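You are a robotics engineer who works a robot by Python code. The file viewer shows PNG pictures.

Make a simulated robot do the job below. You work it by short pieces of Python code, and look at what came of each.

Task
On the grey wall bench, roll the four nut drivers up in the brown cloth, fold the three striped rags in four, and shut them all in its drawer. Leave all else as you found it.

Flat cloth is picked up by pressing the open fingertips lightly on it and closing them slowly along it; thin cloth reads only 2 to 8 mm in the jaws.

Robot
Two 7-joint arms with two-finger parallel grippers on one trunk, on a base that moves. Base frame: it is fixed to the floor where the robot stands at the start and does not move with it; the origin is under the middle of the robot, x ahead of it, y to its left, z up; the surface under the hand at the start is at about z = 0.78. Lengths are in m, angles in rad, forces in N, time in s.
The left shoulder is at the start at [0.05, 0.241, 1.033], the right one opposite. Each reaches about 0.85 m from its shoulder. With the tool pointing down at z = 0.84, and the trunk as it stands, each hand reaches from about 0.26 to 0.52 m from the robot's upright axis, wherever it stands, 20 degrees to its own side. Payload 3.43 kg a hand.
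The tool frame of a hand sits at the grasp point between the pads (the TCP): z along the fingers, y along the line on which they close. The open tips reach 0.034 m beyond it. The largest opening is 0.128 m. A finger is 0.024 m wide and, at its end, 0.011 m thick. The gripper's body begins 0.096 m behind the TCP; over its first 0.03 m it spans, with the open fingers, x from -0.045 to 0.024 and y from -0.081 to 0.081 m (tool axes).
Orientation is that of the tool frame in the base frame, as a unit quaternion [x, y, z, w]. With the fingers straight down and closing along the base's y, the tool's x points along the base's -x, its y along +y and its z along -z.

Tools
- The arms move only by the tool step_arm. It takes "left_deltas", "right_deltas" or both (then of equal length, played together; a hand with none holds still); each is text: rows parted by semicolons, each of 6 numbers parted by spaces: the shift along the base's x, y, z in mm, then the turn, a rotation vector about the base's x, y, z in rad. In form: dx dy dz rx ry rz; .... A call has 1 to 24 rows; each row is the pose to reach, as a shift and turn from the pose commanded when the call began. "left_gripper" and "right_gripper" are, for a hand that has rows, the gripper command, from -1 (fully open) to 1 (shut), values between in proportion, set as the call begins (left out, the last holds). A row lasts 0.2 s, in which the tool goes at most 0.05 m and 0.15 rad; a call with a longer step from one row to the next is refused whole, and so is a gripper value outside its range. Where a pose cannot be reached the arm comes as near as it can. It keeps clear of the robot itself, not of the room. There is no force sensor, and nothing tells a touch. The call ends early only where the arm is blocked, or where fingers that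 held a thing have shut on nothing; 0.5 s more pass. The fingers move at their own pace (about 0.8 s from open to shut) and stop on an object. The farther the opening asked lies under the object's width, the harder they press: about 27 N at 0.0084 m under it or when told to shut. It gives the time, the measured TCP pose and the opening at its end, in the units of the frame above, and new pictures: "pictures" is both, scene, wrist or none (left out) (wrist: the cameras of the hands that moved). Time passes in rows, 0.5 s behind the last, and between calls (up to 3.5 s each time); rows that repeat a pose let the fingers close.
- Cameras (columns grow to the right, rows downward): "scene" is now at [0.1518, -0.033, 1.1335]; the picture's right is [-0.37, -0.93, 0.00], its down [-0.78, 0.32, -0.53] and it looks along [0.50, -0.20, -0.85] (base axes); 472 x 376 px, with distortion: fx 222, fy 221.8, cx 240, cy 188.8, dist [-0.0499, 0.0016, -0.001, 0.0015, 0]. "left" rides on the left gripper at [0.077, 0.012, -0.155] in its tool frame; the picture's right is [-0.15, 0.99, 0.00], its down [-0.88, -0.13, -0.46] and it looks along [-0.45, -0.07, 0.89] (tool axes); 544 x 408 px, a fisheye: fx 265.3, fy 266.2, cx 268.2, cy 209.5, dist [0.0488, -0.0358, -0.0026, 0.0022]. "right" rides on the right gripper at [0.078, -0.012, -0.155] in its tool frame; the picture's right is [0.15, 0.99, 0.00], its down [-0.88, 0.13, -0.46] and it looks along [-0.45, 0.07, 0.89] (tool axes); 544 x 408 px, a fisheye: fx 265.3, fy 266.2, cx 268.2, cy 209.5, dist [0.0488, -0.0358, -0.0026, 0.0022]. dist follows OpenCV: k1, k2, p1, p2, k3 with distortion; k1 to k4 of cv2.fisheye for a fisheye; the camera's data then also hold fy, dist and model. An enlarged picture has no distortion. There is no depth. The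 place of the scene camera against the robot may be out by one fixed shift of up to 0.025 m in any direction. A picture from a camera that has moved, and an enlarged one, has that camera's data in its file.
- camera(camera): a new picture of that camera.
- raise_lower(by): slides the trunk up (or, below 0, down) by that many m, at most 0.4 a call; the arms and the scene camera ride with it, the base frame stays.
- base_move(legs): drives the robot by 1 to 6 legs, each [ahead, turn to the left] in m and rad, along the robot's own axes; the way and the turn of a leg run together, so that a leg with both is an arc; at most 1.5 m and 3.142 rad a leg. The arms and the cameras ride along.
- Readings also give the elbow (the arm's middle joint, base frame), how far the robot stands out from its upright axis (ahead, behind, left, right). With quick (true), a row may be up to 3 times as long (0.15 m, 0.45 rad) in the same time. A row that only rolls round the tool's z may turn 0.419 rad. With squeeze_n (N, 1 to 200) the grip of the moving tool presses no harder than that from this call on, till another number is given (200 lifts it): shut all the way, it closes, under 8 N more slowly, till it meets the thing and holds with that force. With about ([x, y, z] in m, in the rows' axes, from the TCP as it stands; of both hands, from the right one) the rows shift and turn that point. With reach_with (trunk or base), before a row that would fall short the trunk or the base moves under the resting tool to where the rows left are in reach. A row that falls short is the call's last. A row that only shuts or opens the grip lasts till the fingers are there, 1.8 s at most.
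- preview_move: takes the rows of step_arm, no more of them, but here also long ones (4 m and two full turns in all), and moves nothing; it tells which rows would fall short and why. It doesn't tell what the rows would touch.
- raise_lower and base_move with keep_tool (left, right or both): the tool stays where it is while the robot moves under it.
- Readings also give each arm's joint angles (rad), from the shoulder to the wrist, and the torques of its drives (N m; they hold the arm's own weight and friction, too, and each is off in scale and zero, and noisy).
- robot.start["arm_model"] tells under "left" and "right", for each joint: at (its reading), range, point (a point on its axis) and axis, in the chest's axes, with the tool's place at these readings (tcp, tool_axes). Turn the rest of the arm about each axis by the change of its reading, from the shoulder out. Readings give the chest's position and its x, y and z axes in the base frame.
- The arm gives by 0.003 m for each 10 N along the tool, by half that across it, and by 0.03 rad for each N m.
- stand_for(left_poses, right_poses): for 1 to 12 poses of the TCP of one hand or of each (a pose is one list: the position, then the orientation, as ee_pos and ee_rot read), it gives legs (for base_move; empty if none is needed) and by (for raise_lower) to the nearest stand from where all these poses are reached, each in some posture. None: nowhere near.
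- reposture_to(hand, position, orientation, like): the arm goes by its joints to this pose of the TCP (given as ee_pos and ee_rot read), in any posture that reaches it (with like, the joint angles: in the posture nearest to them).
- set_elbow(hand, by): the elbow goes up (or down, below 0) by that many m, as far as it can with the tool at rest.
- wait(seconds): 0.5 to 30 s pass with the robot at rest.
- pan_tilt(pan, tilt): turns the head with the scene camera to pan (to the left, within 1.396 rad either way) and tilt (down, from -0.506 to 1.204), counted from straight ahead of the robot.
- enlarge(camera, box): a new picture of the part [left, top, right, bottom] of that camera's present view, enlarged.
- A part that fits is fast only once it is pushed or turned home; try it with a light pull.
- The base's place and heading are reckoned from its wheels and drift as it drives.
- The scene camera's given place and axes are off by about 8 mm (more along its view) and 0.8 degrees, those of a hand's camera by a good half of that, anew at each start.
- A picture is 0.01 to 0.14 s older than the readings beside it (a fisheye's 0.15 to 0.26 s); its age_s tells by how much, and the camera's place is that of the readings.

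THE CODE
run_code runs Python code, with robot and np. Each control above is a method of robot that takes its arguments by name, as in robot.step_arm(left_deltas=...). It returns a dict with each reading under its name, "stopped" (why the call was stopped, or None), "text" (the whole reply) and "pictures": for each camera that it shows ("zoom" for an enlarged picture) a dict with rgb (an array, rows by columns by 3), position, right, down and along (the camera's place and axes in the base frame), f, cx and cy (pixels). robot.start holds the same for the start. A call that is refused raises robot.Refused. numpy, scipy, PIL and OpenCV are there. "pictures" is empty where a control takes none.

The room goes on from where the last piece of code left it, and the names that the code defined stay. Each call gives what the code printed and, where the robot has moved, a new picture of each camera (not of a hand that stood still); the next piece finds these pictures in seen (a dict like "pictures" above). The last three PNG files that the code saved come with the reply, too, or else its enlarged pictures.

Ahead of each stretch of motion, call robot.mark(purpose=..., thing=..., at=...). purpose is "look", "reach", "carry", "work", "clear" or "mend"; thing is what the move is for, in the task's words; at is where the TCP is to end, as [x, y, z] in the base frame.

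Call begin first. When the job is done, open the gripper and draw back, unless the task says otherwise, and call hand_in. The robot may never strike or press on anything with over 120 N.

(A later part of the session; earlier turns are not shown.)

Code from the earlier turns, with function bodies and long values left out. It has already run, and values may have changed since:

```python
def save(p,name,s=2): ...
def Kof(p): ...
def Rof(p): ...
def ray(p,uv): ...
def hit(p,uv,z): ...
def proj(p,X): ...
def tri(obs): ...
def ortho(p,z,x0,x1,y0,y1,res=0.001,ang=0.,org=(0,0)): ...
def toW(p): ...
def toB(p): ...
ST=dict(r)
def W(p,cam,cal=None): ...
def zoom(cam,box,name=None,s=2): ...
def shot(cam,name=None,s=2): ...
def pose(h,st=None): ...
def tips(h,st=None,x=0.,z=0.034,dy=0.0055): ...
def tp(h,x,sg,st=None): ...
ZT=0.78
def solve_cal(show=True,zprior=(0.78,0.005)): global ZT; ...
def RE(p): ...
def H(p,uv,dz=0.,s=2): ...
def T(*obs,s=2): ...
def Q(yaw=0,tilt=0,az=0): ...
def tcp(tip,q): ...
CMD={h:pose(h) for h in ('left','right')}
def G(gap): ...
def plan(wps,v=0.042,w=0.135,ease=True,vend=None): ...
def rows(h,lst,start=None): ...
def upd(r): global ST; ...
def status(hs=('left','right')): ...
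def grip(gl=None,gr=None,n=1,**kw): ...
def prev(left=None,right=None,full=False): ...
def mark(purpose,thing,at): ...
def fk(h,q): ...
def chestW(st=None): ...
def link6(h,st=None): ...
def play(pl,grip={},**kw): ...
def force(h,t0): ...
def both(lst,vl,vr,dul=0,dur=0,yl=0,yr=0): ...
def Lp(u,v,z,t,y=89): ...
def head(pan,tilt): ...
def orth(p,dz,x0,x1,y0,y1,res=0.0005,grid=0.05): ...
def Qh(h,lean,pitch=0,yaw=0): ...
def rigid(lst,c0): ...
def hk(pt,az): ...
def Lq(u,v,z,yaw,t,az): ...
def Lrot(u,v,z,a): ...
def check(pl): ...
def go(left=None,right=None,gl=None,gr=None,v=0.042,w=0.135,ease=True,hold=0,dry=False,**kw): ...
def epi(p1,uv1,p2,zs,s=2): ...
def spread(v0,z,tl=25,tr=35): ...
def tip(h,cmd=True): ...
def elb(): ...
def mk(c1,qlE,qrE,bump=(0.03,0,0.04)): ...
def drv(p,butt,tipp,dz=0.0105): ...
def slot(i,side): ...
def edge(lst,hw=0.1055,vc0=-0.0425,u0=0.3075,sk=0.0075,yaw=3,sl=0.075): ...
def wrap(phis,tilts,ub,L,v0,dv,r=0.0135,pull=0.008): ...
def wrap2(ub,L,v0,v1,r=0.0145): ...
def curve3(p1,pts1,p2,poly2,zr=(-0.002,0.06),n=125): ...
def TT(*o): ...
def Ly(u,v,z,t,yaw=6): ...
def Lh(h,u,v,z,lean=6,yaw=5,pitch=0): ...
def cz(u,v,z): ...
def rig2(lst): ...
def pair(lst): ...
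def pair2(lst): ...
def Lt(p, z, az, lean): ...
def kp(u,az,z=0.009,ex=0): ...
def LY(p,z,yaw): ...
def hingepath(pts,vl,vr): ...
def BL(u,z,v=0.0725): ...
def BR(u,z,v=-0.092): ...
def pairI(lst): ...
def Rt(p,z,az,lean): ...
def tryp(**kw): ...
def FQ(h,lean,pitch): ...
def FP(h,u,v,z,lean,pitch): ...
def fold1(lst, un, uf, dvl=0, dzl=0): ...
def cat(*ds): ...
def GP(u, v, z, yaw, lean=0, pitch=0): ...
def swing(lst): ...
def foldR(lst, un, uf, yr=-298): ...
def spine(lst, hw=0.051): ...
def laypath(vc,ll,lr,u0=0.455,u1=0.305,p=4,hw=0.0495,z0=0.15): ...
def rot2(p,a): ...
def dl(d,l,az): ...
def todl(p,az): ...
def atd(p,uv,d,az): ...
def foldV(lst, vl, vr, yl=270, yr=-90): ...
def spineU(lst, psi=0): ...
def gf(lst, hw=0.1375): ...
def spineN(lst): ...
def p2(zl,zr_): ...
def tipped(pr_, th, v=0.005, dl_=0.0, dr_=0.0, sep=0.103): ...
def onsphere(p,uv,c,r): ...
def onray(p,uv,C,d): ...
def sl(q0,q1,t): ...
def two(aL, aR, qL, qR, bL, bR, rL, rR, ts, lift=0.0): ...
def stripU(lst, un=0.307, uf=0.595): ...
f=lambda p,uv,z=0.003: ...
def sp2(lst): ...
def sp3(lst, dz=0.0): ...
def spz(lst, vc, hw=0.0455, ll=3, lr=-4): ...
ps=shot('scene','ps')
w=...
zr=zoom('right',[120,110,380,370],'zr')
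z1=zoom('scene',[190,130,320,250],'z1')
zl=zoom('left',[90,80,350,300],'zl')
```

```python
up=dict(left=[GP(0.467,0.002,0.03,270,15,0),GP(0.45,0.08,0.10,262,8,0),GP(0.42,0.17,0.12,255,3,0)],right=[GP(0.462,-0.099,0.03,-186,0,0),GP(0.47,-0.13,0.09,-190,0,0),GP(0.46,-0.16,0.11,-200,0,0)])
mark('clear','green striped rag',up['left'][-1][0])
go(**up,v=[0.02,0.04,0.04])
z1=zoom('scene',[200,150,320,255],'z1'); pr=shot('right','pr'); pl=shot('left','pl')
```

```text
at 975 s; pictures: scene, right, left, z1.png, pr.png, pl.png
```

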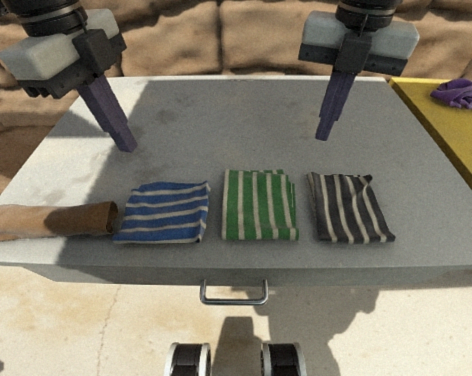

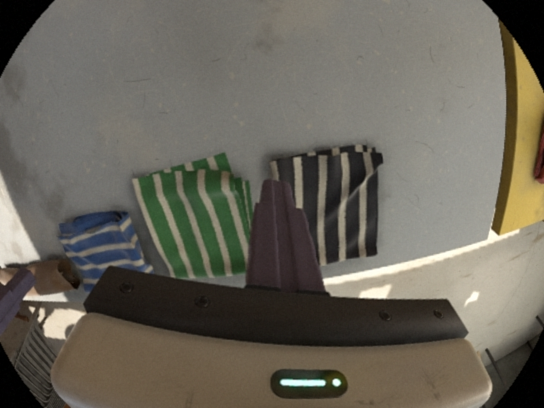

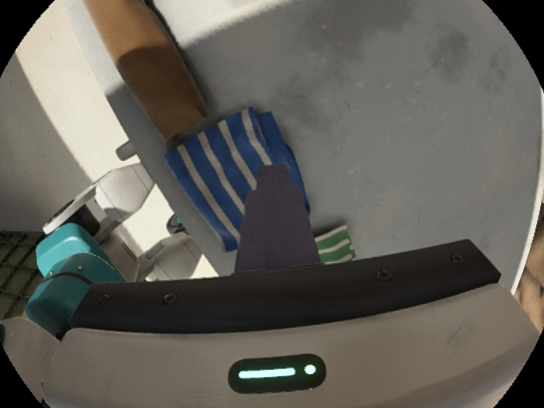

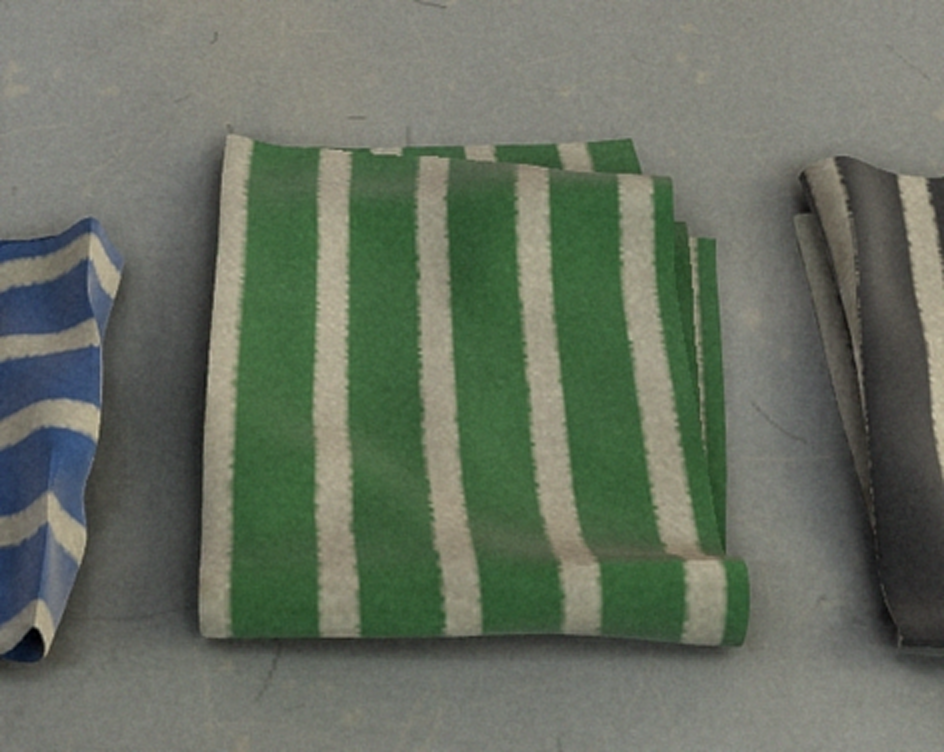

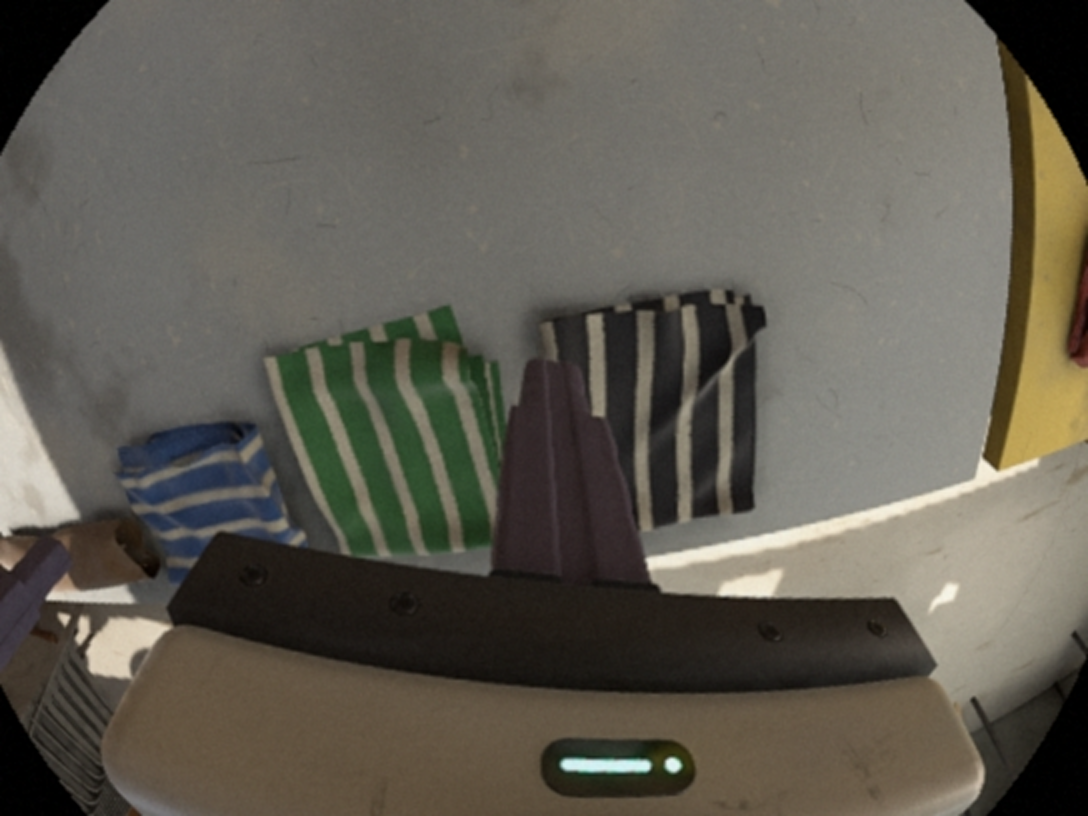

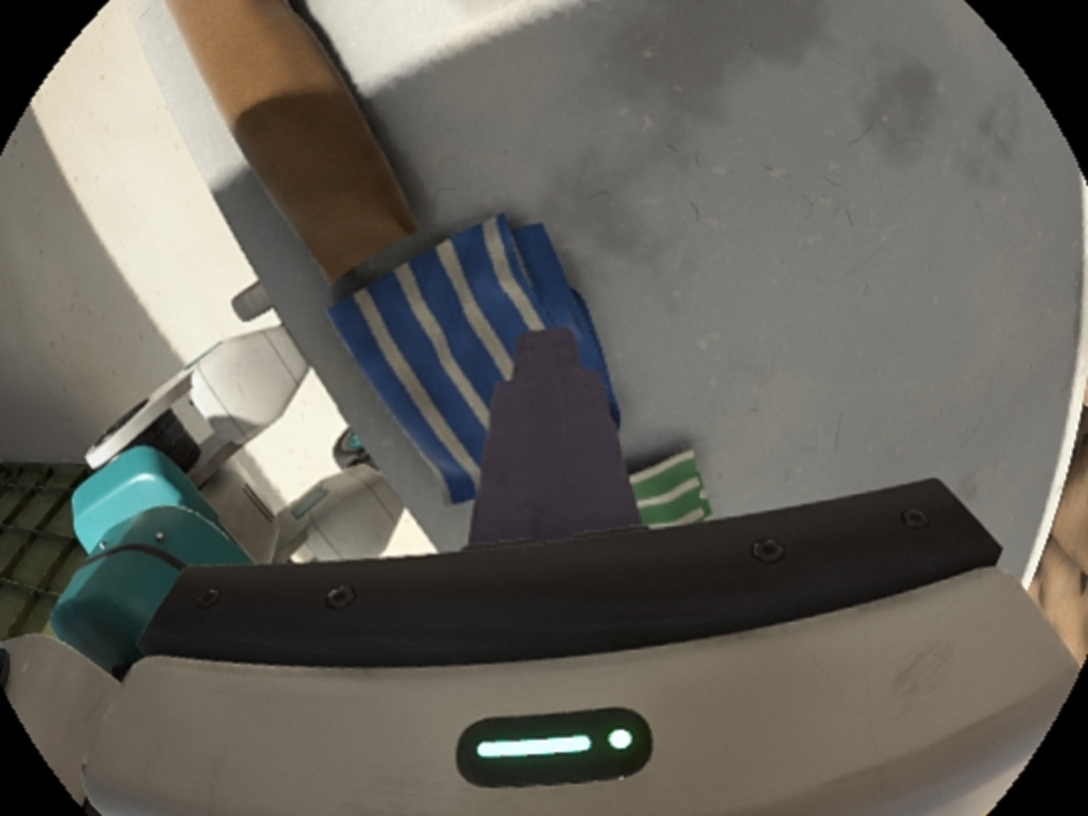

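```python
z2=zoom('right',[120,140,270,290],'z2')
for n,uv,z in [('L2',(633,139),0.003),('L1',(672,178),0.005),('L3',(688,224),0.003),('L4',(715,239),0.001),('A',(226,135),0.01),('centre',(200,635),0.008),('spine hem',(747,640),0.012)]: print(n,f(z1,uv,z))
z3=zoom('scene',[185,260,285,320],'z3')
```

```text
L2 [ 0.4764 -0.1079]
L1 [ 0.4584 -0.1172]
L3 [ 0.442  -0.1201]
L4 [ 0.4378 -0.1278]
A [0.4725 0.018 ]
centre [0.309  0.0183]
spine hem [ 0.3052 -0.1132]
at 975 s; pictures: z2.png, z3.png
```

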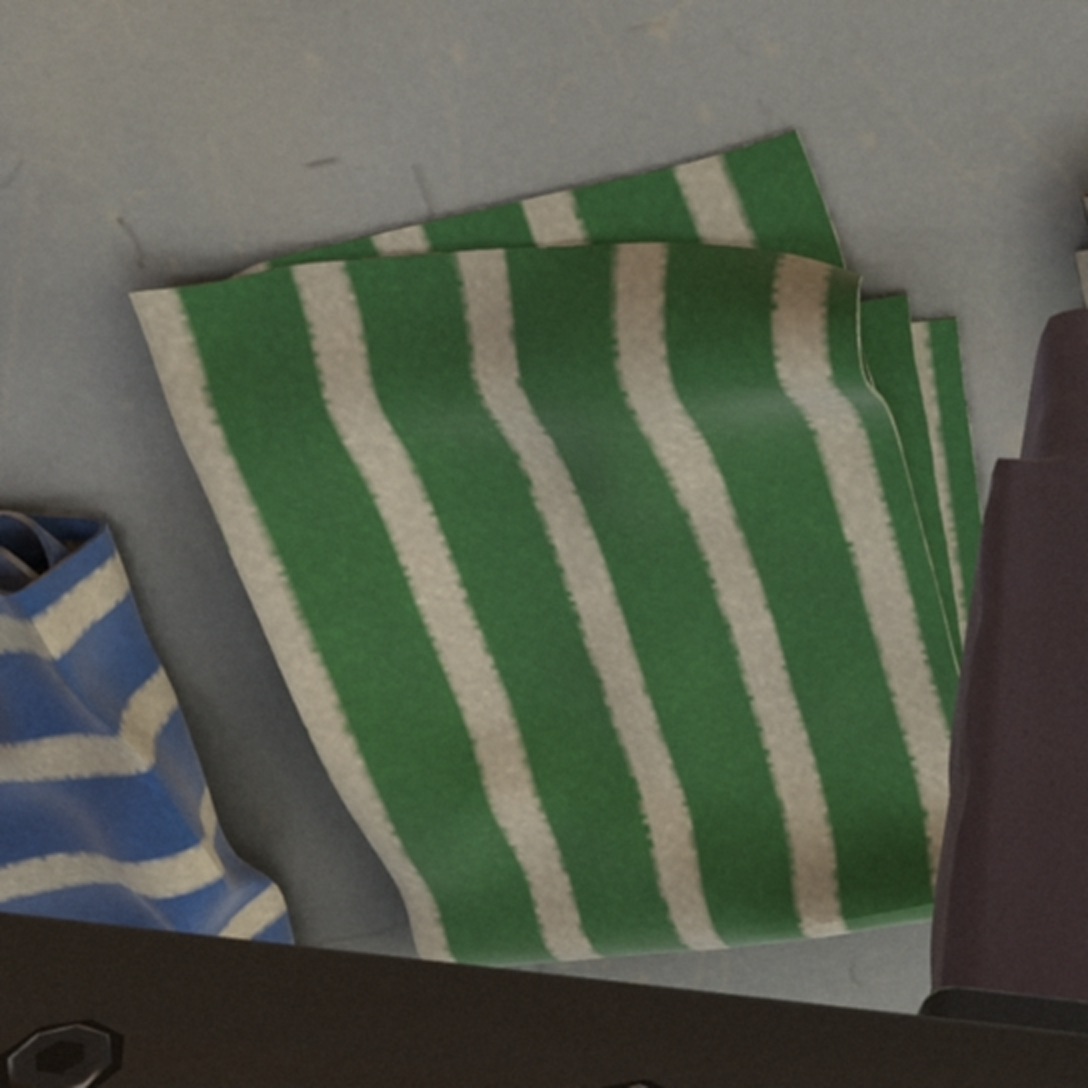

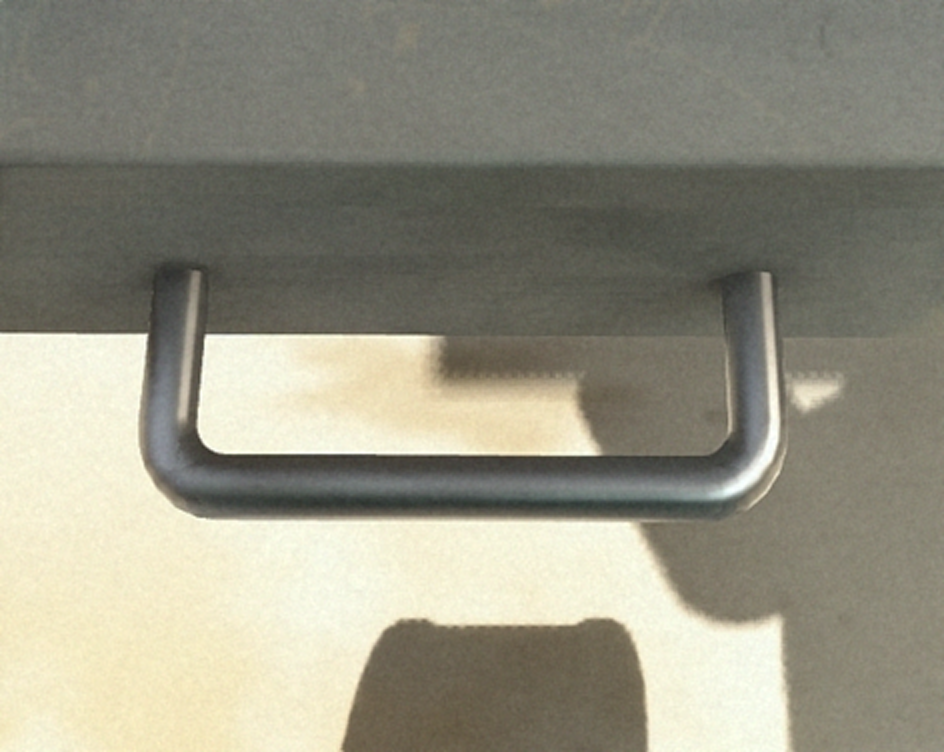

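```python
for z in (-0.075,-0.084,-0.095):
    print(z,'bar',f(z3,(465,487),z),'ends',f(z3,(172,450),z),f(z3,(757,450),z),'roots',f(z3,(181,280),z),f(z3,(750,283),z))
print('front top edge',f(z3,(470,165),0.0),'front bottom',[ (z,f(z3,(470,334),z)) for z in (-0.12,-0.14,-0.16)])
print('axis',toW([*ST['robot x, y, heading'][:2],0]))
for p in (-15,-5,5):
    w=[GP(0.33,-0.11,0.09,-240,-3,0),GP(0.225,-0.03,0.0,-270,-3,p),GP(0.22,-0.02,-0.10,-270,-3,p)]
    print(p,tryp(right=w))
```

```text
-0.075 bar [ 0.2233 -0.0014] ends [0.2301 0.0559] [ 0.2296 -0.0583] roots [0.2618 0.0573] [ 0.2608 -0.0592]
-0.084 bar [ 0.225  -0.0012] ends [0.2318 0.0574] [ 0.2314 -0.0593] roots [0.2643 0.0588] [ 0.2632 -0.0601]
-0.095 bar [ 0.227  -0.0008] ends [0.234  0.0591] [ 0.2336 -0.0604] roots [0.2672 0.0606] [ 0.2661 -0.0612]
front top edge [ 0.2607 -0.0038] front bottom [(-0.12, array([ 0.2622, -0.0008])), (-0.14, array([ 0.2672, -0.0002])), (-0.16, array([0.2721, 0.0003]))]
axis [-0.029   0.0012  0.    ]
-15 OK
-5 right hand would fall short: row 13 (row 13: the arm would meet the robot's body; short by 0.021 m and 0.0 rad; another posture of the arm reaches the last pose; with reach_with the robot looks for a place from which the rows are 
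5 right hand would fall short: row 12, 13 (row 12: the arm would meet the robot's body; short by 0.044 m and 0.0 rad; another posture of the arm reaches the last pose; with reach_with the robot looks for a place from which the rows
at 975 s; pictures: scene
```

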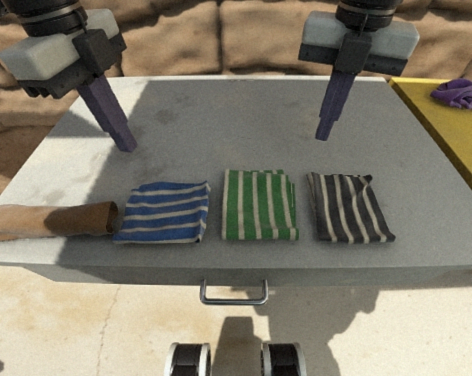

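```python
S=0.19
for ln,p,vv in [(-10,-8,-0.02),(-25,-8,-0.02),(-35,-5,-0.02),(-35,-10,-0.03),(-25,-10,-0.03)]:
    w=[GP(0.225+S,-0.06,0.05,-250,-3,5),GP(0.225+S,vv,-0.10,-270,-3,10),GP(0.12+S,vv,-0.10,-270,(ln-3)/2,0),GP(-0.025+S,vv,-0.10,-270,ln,p)]
    print(ln,p,tryp(right=w)[:200])
print([np.round(H(ps,uv,z)[0][:2],3) for uv,z in [((110,563),-0.13),((40,535),-0.03)]])
zz=zoom('scene',[0,240,90,310],'zz')
```

```text
-10 -8 right hand would fall short: row 17, 18 (row 17: the arm would meet the robot's body; short by 0.03 m and 0.035 rad; another posture of the arm reaches the last pose; with reach_with the robot looks f
-25 -8 OK
-35 -5 right hand would fall short: row 18 (row 18: joint 4, 7 at its end (1 is at the shoulder); short by 0.005 m and 0.0 rad; the last pose is in reach with the trunk moved by 0.05 m; with reach_with the r
-35 -10 OK
-25 -10 OK
[array([0.268, 0.399]), array([0.265, 0.398])]
at 975 s; pictures: scene, zz.png
```

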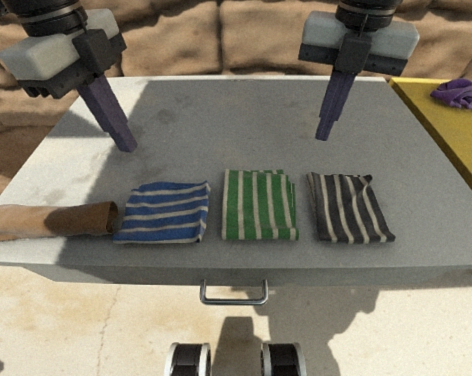

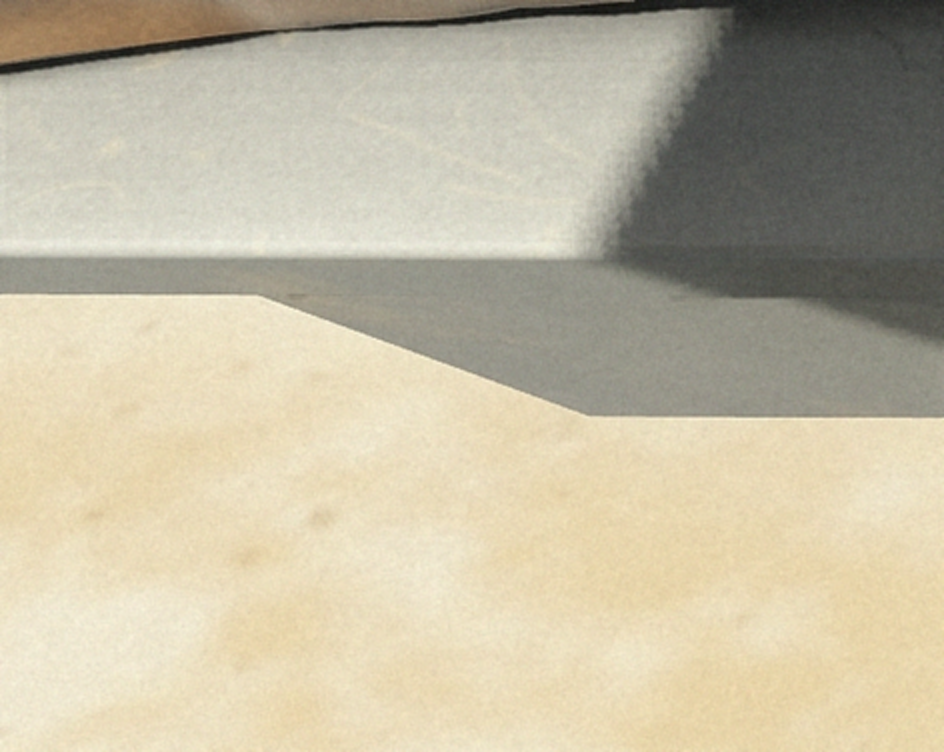

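```python
pl=shot('left','pl')
for uv in [(80,480),(60,600),(20,470),(0,640)]: print(uv,[np.round(H(pl,uv,z-ZT)[0][:2],2) for z in (0.0,0.3)])
z1=zoom('left',[0,190,130,380],'z1'); z2=zoom('right',[0,280,90,408],'z2')
```

```text
(80, 480) [array([-1.25,  0.06]), array([-0.78,  0.11])]
(60, 600) [array([-2.13, -0.33]), array([-1.42, -0.17])]
(20, 470) [array([-1.58,  0.23]), array([-1.02,  0.23])]
(0, 640) [array([-3.59, -0.44]), array([-2.47, -0.25])]
at 975 s; pictures: pl.png, z1.png, z2.png
```

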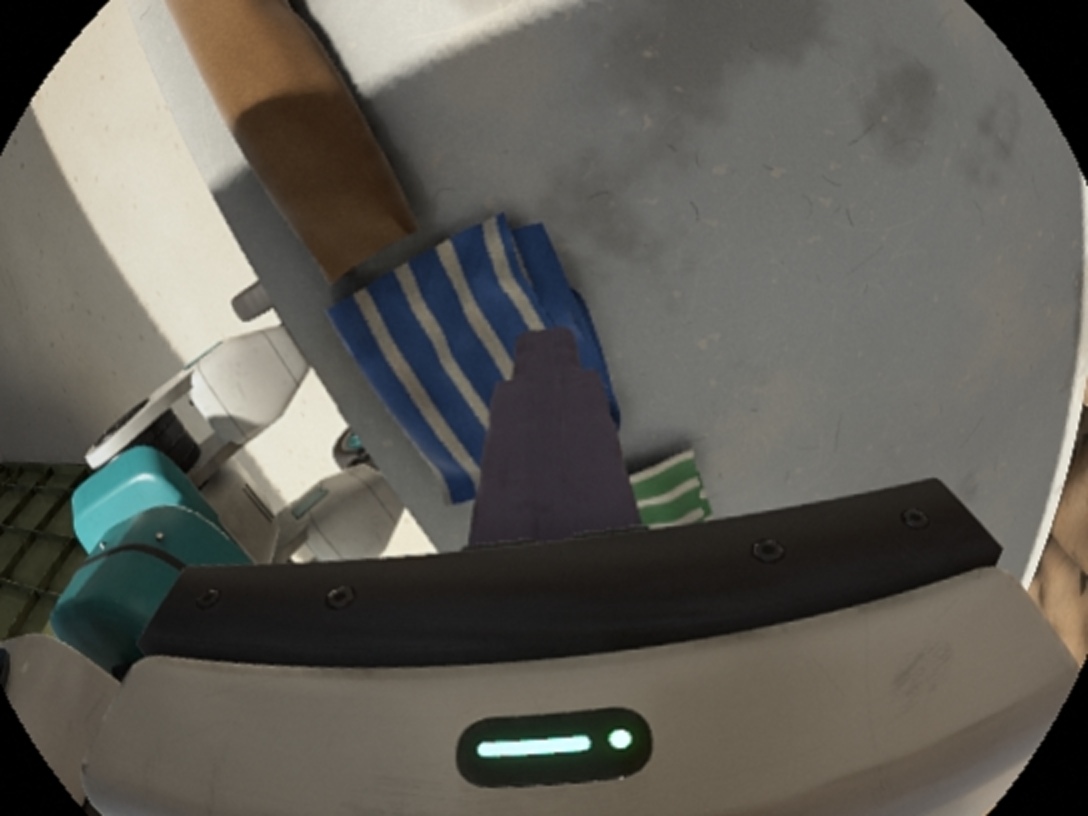

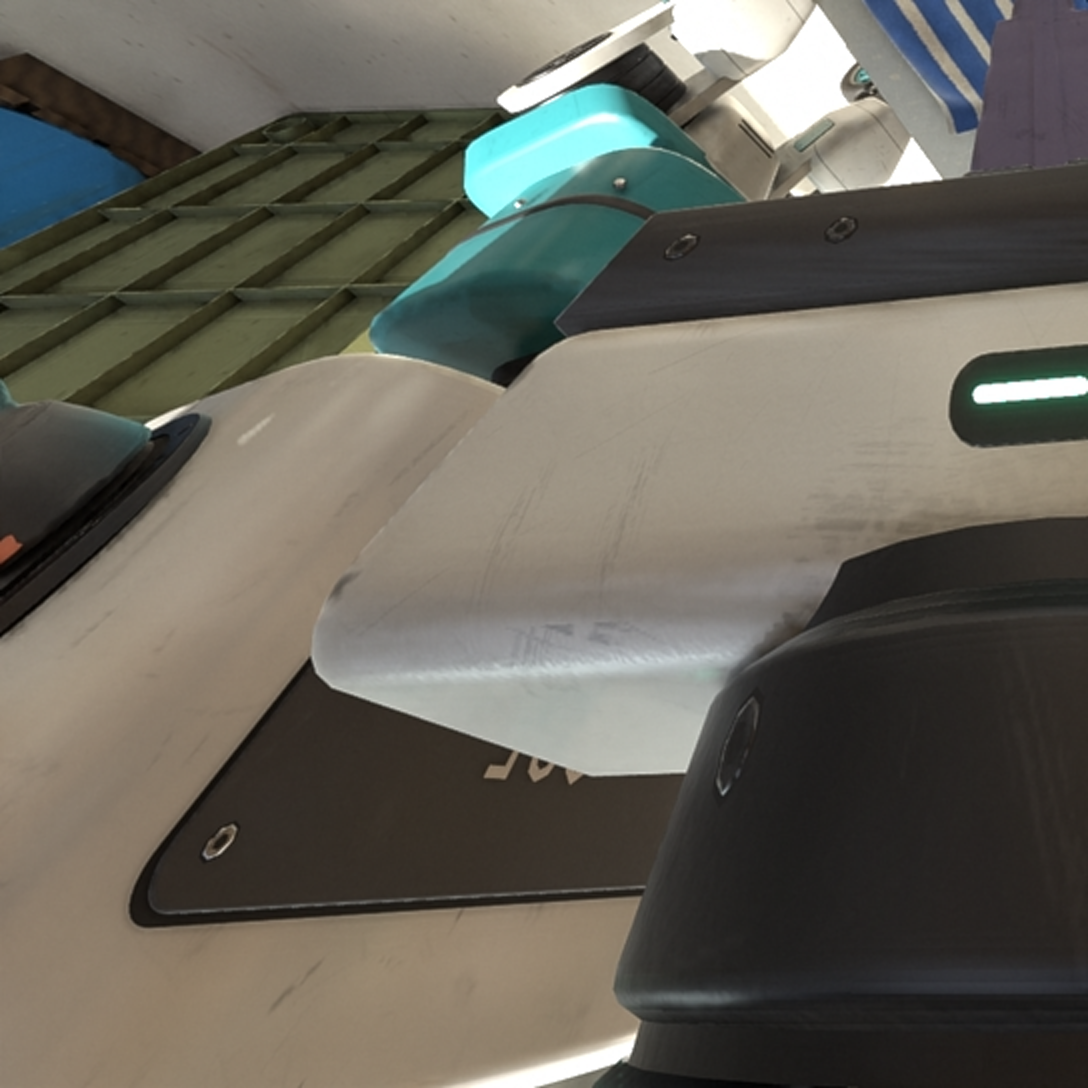

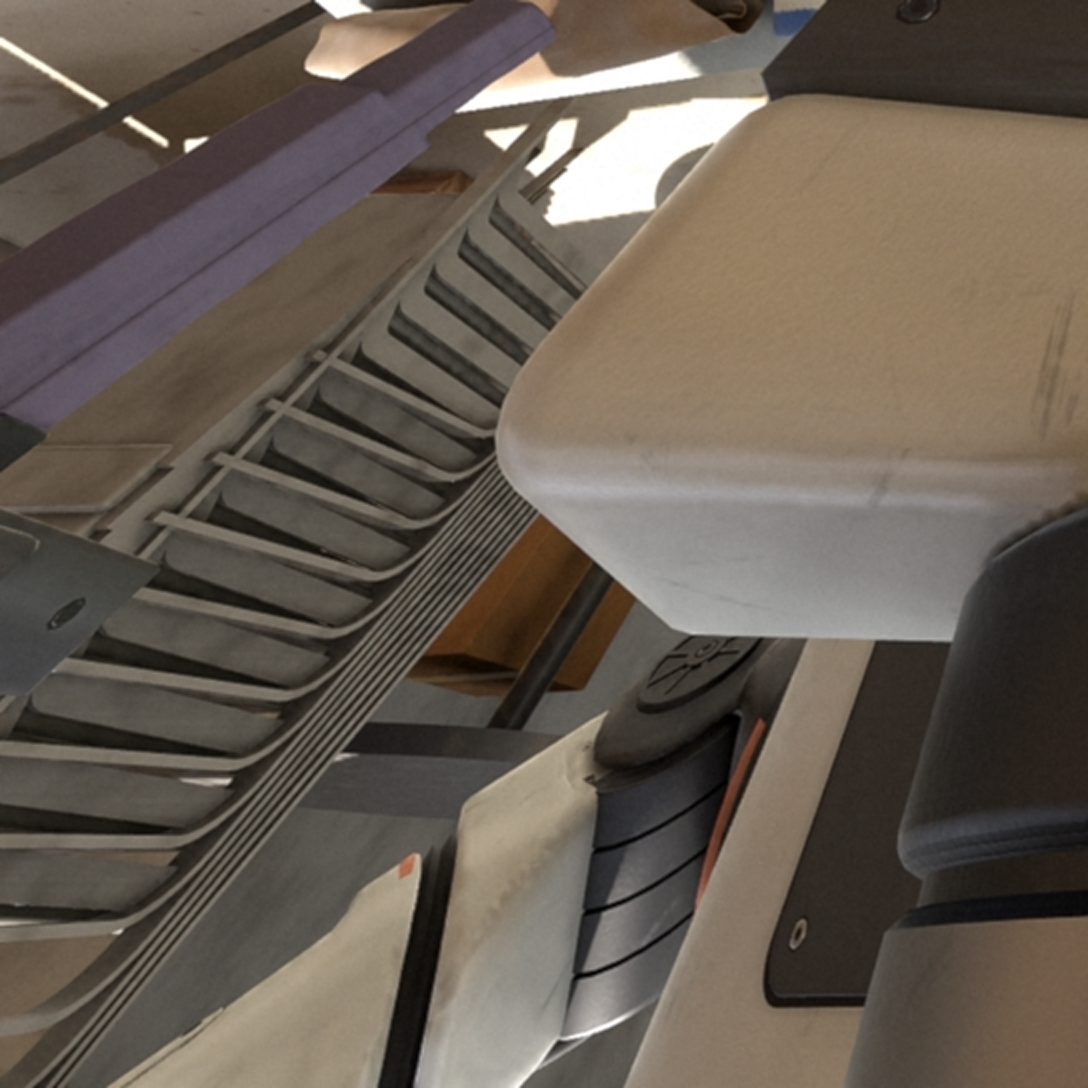

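```python
mark('reach','drawer',[0.225,-0.02,ZT-0.07])
r=robot.base_move(legs=[[-0.19,0]]);upd(r)
for h in ('left','right'): CMD[h]=pose(h)
print(r['stopped'],'axis',toW([*ST['robot x, y, heading'][:2],0]),ST['robot x, y, heading'])
status();elb()
ps=shot('scene','ps'); pl=shot('left','pl'); pr=shot('right','pr')
```

```text
None axis [-0.2199 -0.0013  0.    ] [0.0367, 0.2932, -0.391]
left pos [0.228  0.1723 0.9325] err mm [0. 0. 0.] rot err 0.000 gap 0.0 q [2.346, 0.599, -2.176, 1.731, -0.934, 1.353, 2.187]
right pos [ 0.2692 -0.1598  0.9225] err mm [0. 0. 0.] rot err 0.000 gap 0.0 q [2.213, 0.504, -2.101, 1.553, -1.012, 1.424, 1.204]
t 976.9 chest z 1.0318
elbows [0.0258 0.404  1.209 ] [ 0.0617 -0.3747  1.191 ]
at 977 s; pictures: scene, right, left, ps.png, pl.png, pr.png
```

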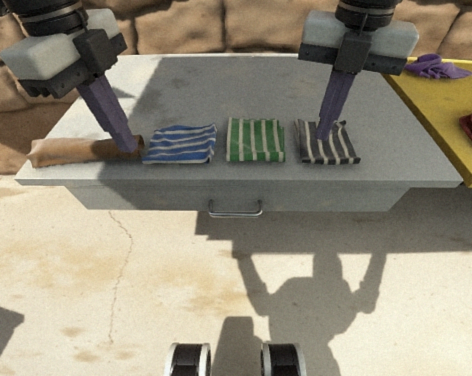

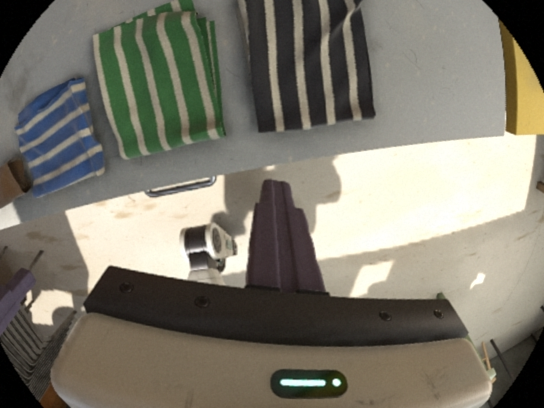

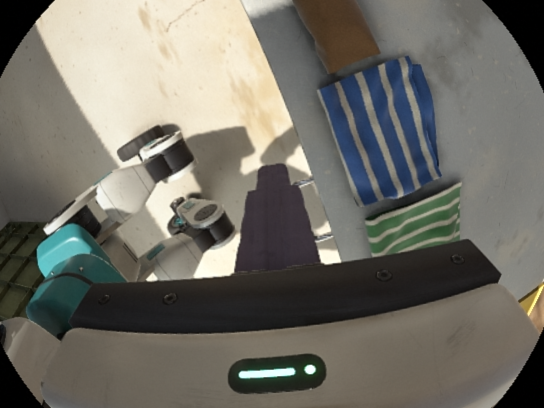

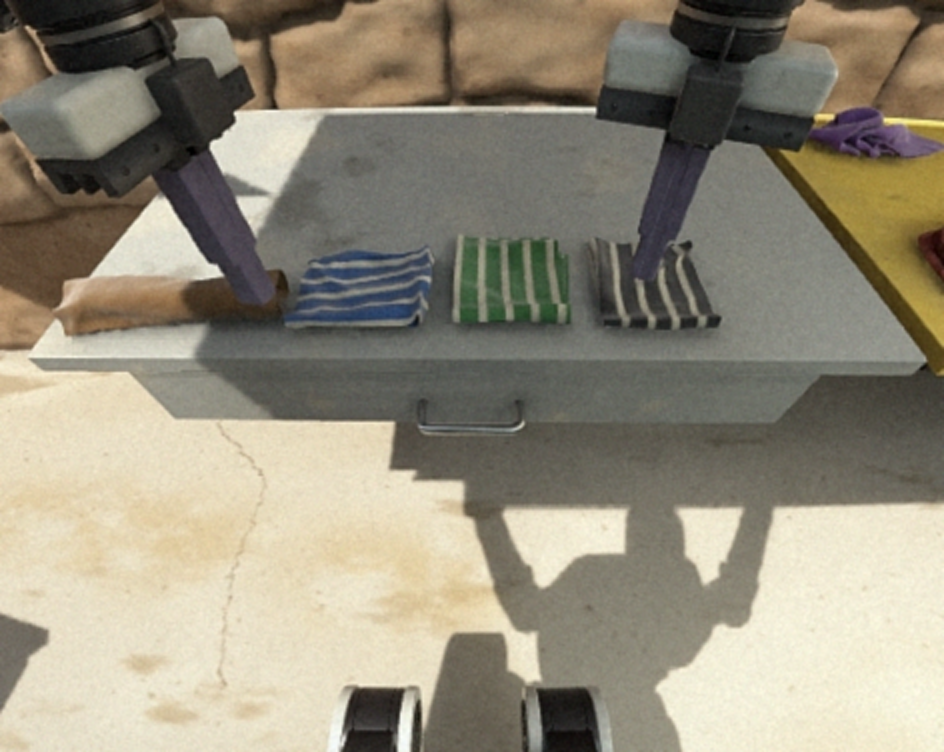

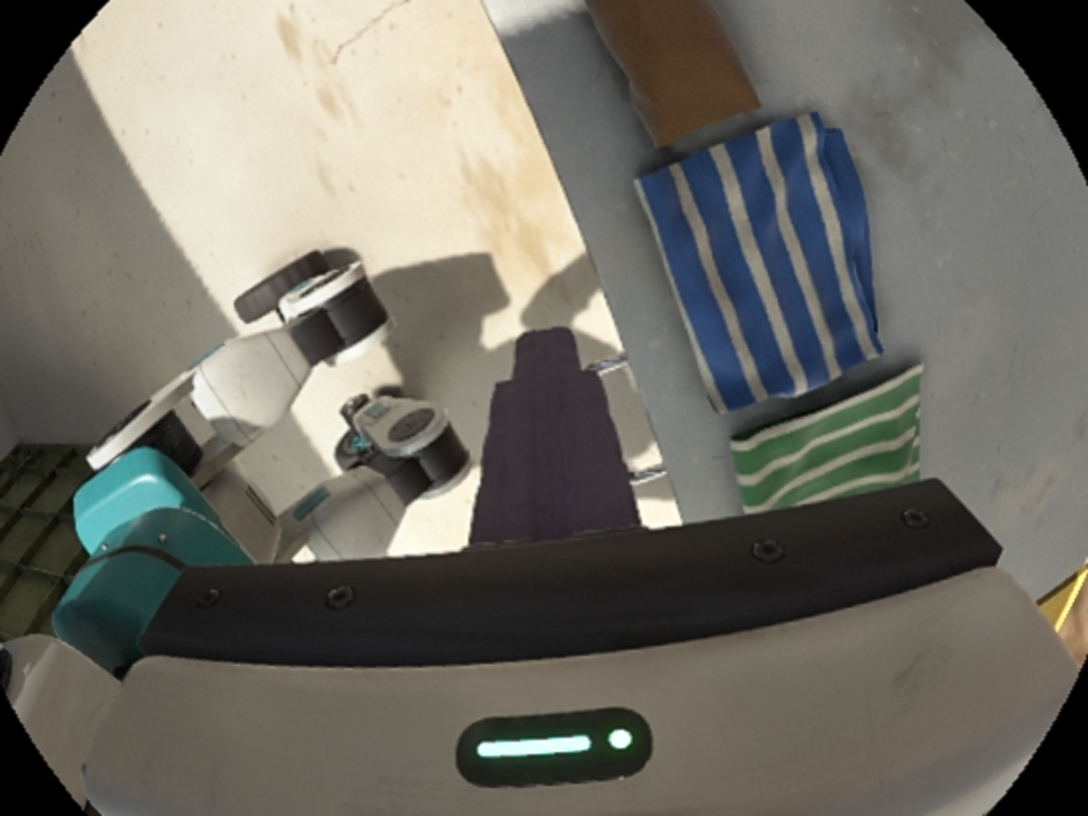

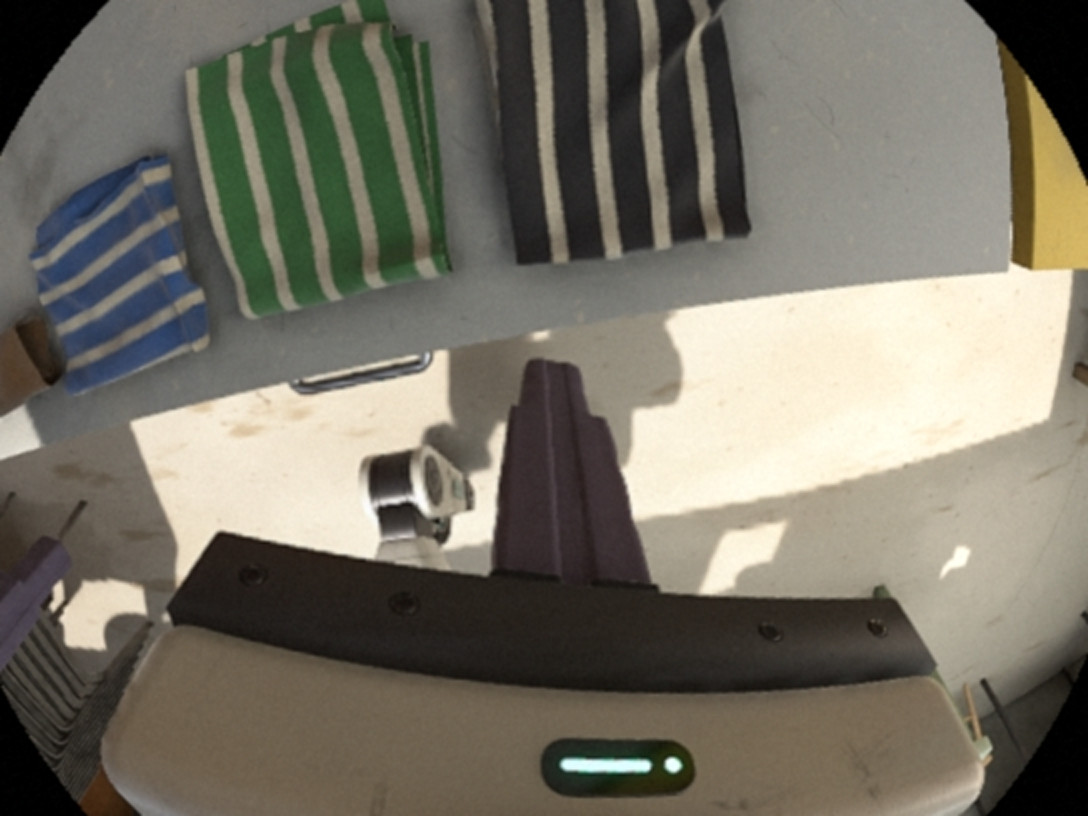

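```python
print('green centre',f(pr,(250,317),0.008),'was 0.309 0.0183; L4',f(pr,(428,42),0.001),'was 0.4378 -0.1278; A',f(pr,(186,71),0.011),f(pl,(922,365),0.011),'was 0.4725 0.018')
print('edge',[f(pr,uv,0) for uv in [(130,420),(560,328),(1008,271)]],[f(pl,uv,0) for uv in [(485,10),(600,285),(680,520)]])
print('knee R top',TT((pr,(392,478)),(pl,(440,455)),(ps,(565,715))),'knee L',TT((pl,(350,312)),(ps,(378,715))))
z1=zoom('scene',[195,185,275,230],'z1'); z2=zoom('right',[135,160,225,210],'z2')
```

```text
green centre [0.3111 0.0161] was 0.309 0.0183; L4 [ 0.4358 -0.1288] was 0.4378 -0.1278; A [0.4713 0.0137] [0.4657 0.0172] was 0.4725 0.018
edge [array([0.2639, 0.1649]), array([ 0.2603, -0.1682]), array([ 0.2579, -0.5154])] [array([0.2595, 0.3213]), array([0.2576, 0.1517]), array([ 0.2545, -0.0456])]
knee R top (array([ 0.0171, -0.0237, -0.1809]), array([86.9, 16.8, 99.8])) knee L (array([-0.0573,  0.1327, -0.3811]), array([4.1, 4.1]))
at 977 s; pictures: z1.png, z2.png
```

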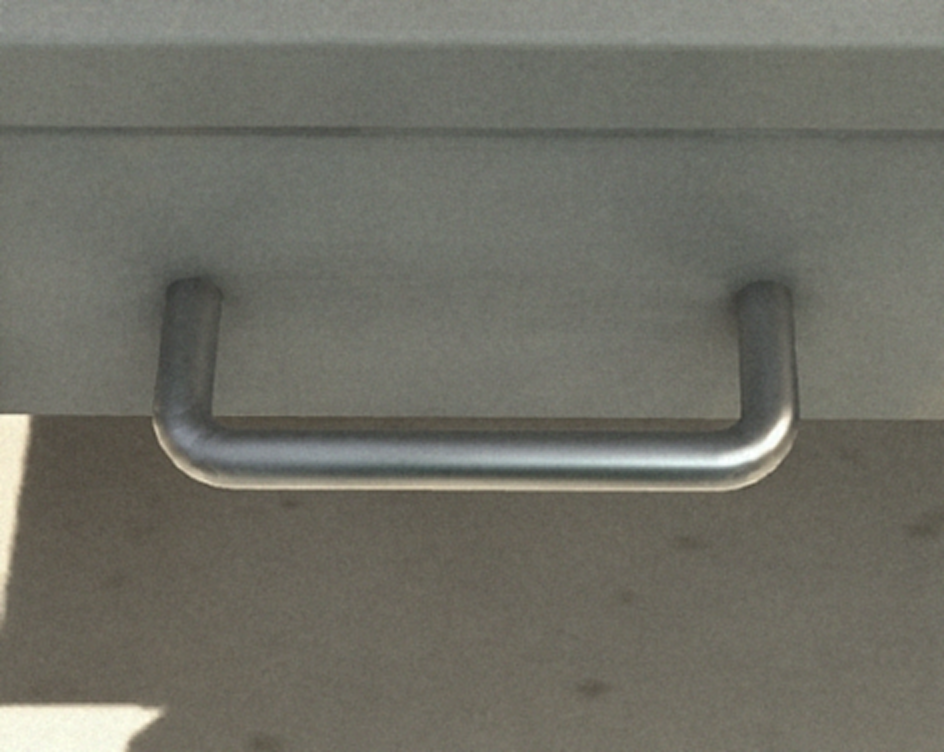

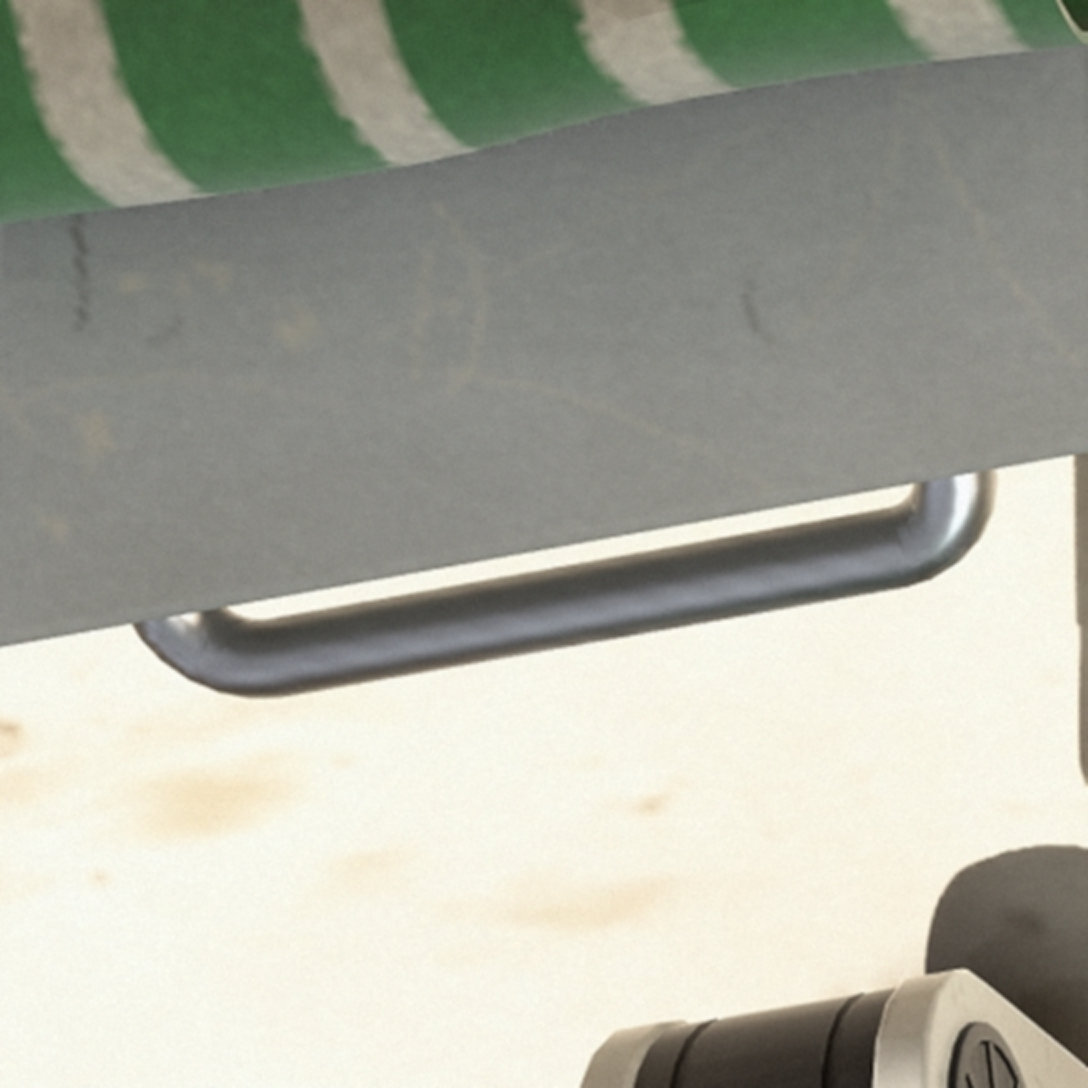

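```python
curve3(z1,[(300,460),(480,461),(660,462)],z2,[(270,660),(580,606),(890,550)],zr=(-0.12,-0.05),n=300)
print('left bend',TT((z1,(195,447)),(z2,(205,650))),'right bend',TT((z1,(757,449)),(z2,(945,540))))
for n,uv in [('top edge',(480,45)),('gap',(480,131)),('root L',(194,293)),('root R',(765,297)),('bottom',(480,417))]: print(n,atd(z1,uv,0.260,0))
print('corners',atd(ps,(175,418),0.260,0),atd(ps,(775,422),0.260,0))
```

```text
(300, 460) [ 0.2245  0.0339 -0.0879] px 2.8 sens 6.0 px/mm
(480, 461) [ 0.224  -0.0023 -0.0877] px 0.6 sens 6.1 px/mm
(660, 462) [ 0.2238 -0.0384 -0.0879] px 1.6 sens 6.1 px/mm
left bend (array([ 0.2277,  0.0552, -0.0884]), array([0.2, 0.2])) right bend (array([ 0.2248, -0.0582, -0.0849]), array([0.5, 0.5]))
top edge [ 0.26   -0.0036 -0.001 ]
gap [ 0.26   -0.0031 -0.0264]
root L [ 0.26    0.0572 -0.0802]
root R [ 0.26   -0.0611 -0.0822]
bottom [ 0.26   -0.001  -0.1286]
corners [ 0.26    0.393  -0.1192] [ 0.26   -0.4047 -0.1318]
at 977 s; pictures: none, as the robot has not moved
```

```python
w=[GP(0.225,-0.07,0.055,-245,-3,6),GP(0.212,-0.018,-0.025,-270,-3,10),GP(0.2265,-0.015,-0.102,-270,-3,10)]
print(tryp(right=w))
mark('reach','drawer',w[-1][0])
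go(right=w[:2]+[GP(0.2205,-0.016,-0.068,-270,-3,10)],gr=0.028,v=[0.042,0.04,0.025])
status(['right'])
z1=zoom('scene',[195,160,285,235],'z1'); z2=zoom('right',[200,110,360,270],'z2')
```

```text
OK
right pos [ 0.2139 -0.0178  0.7435] err mm [-0.7 -0.  -0.5] rot err 0.003 gap 0.0281 q [2.189, -0.042, -2.461, 1.817, -1.145, 0.599, 3.007]
t 979.8 chest z 1.0322
at 980 s; pictures: scene, right, z1.png, z2.png
```

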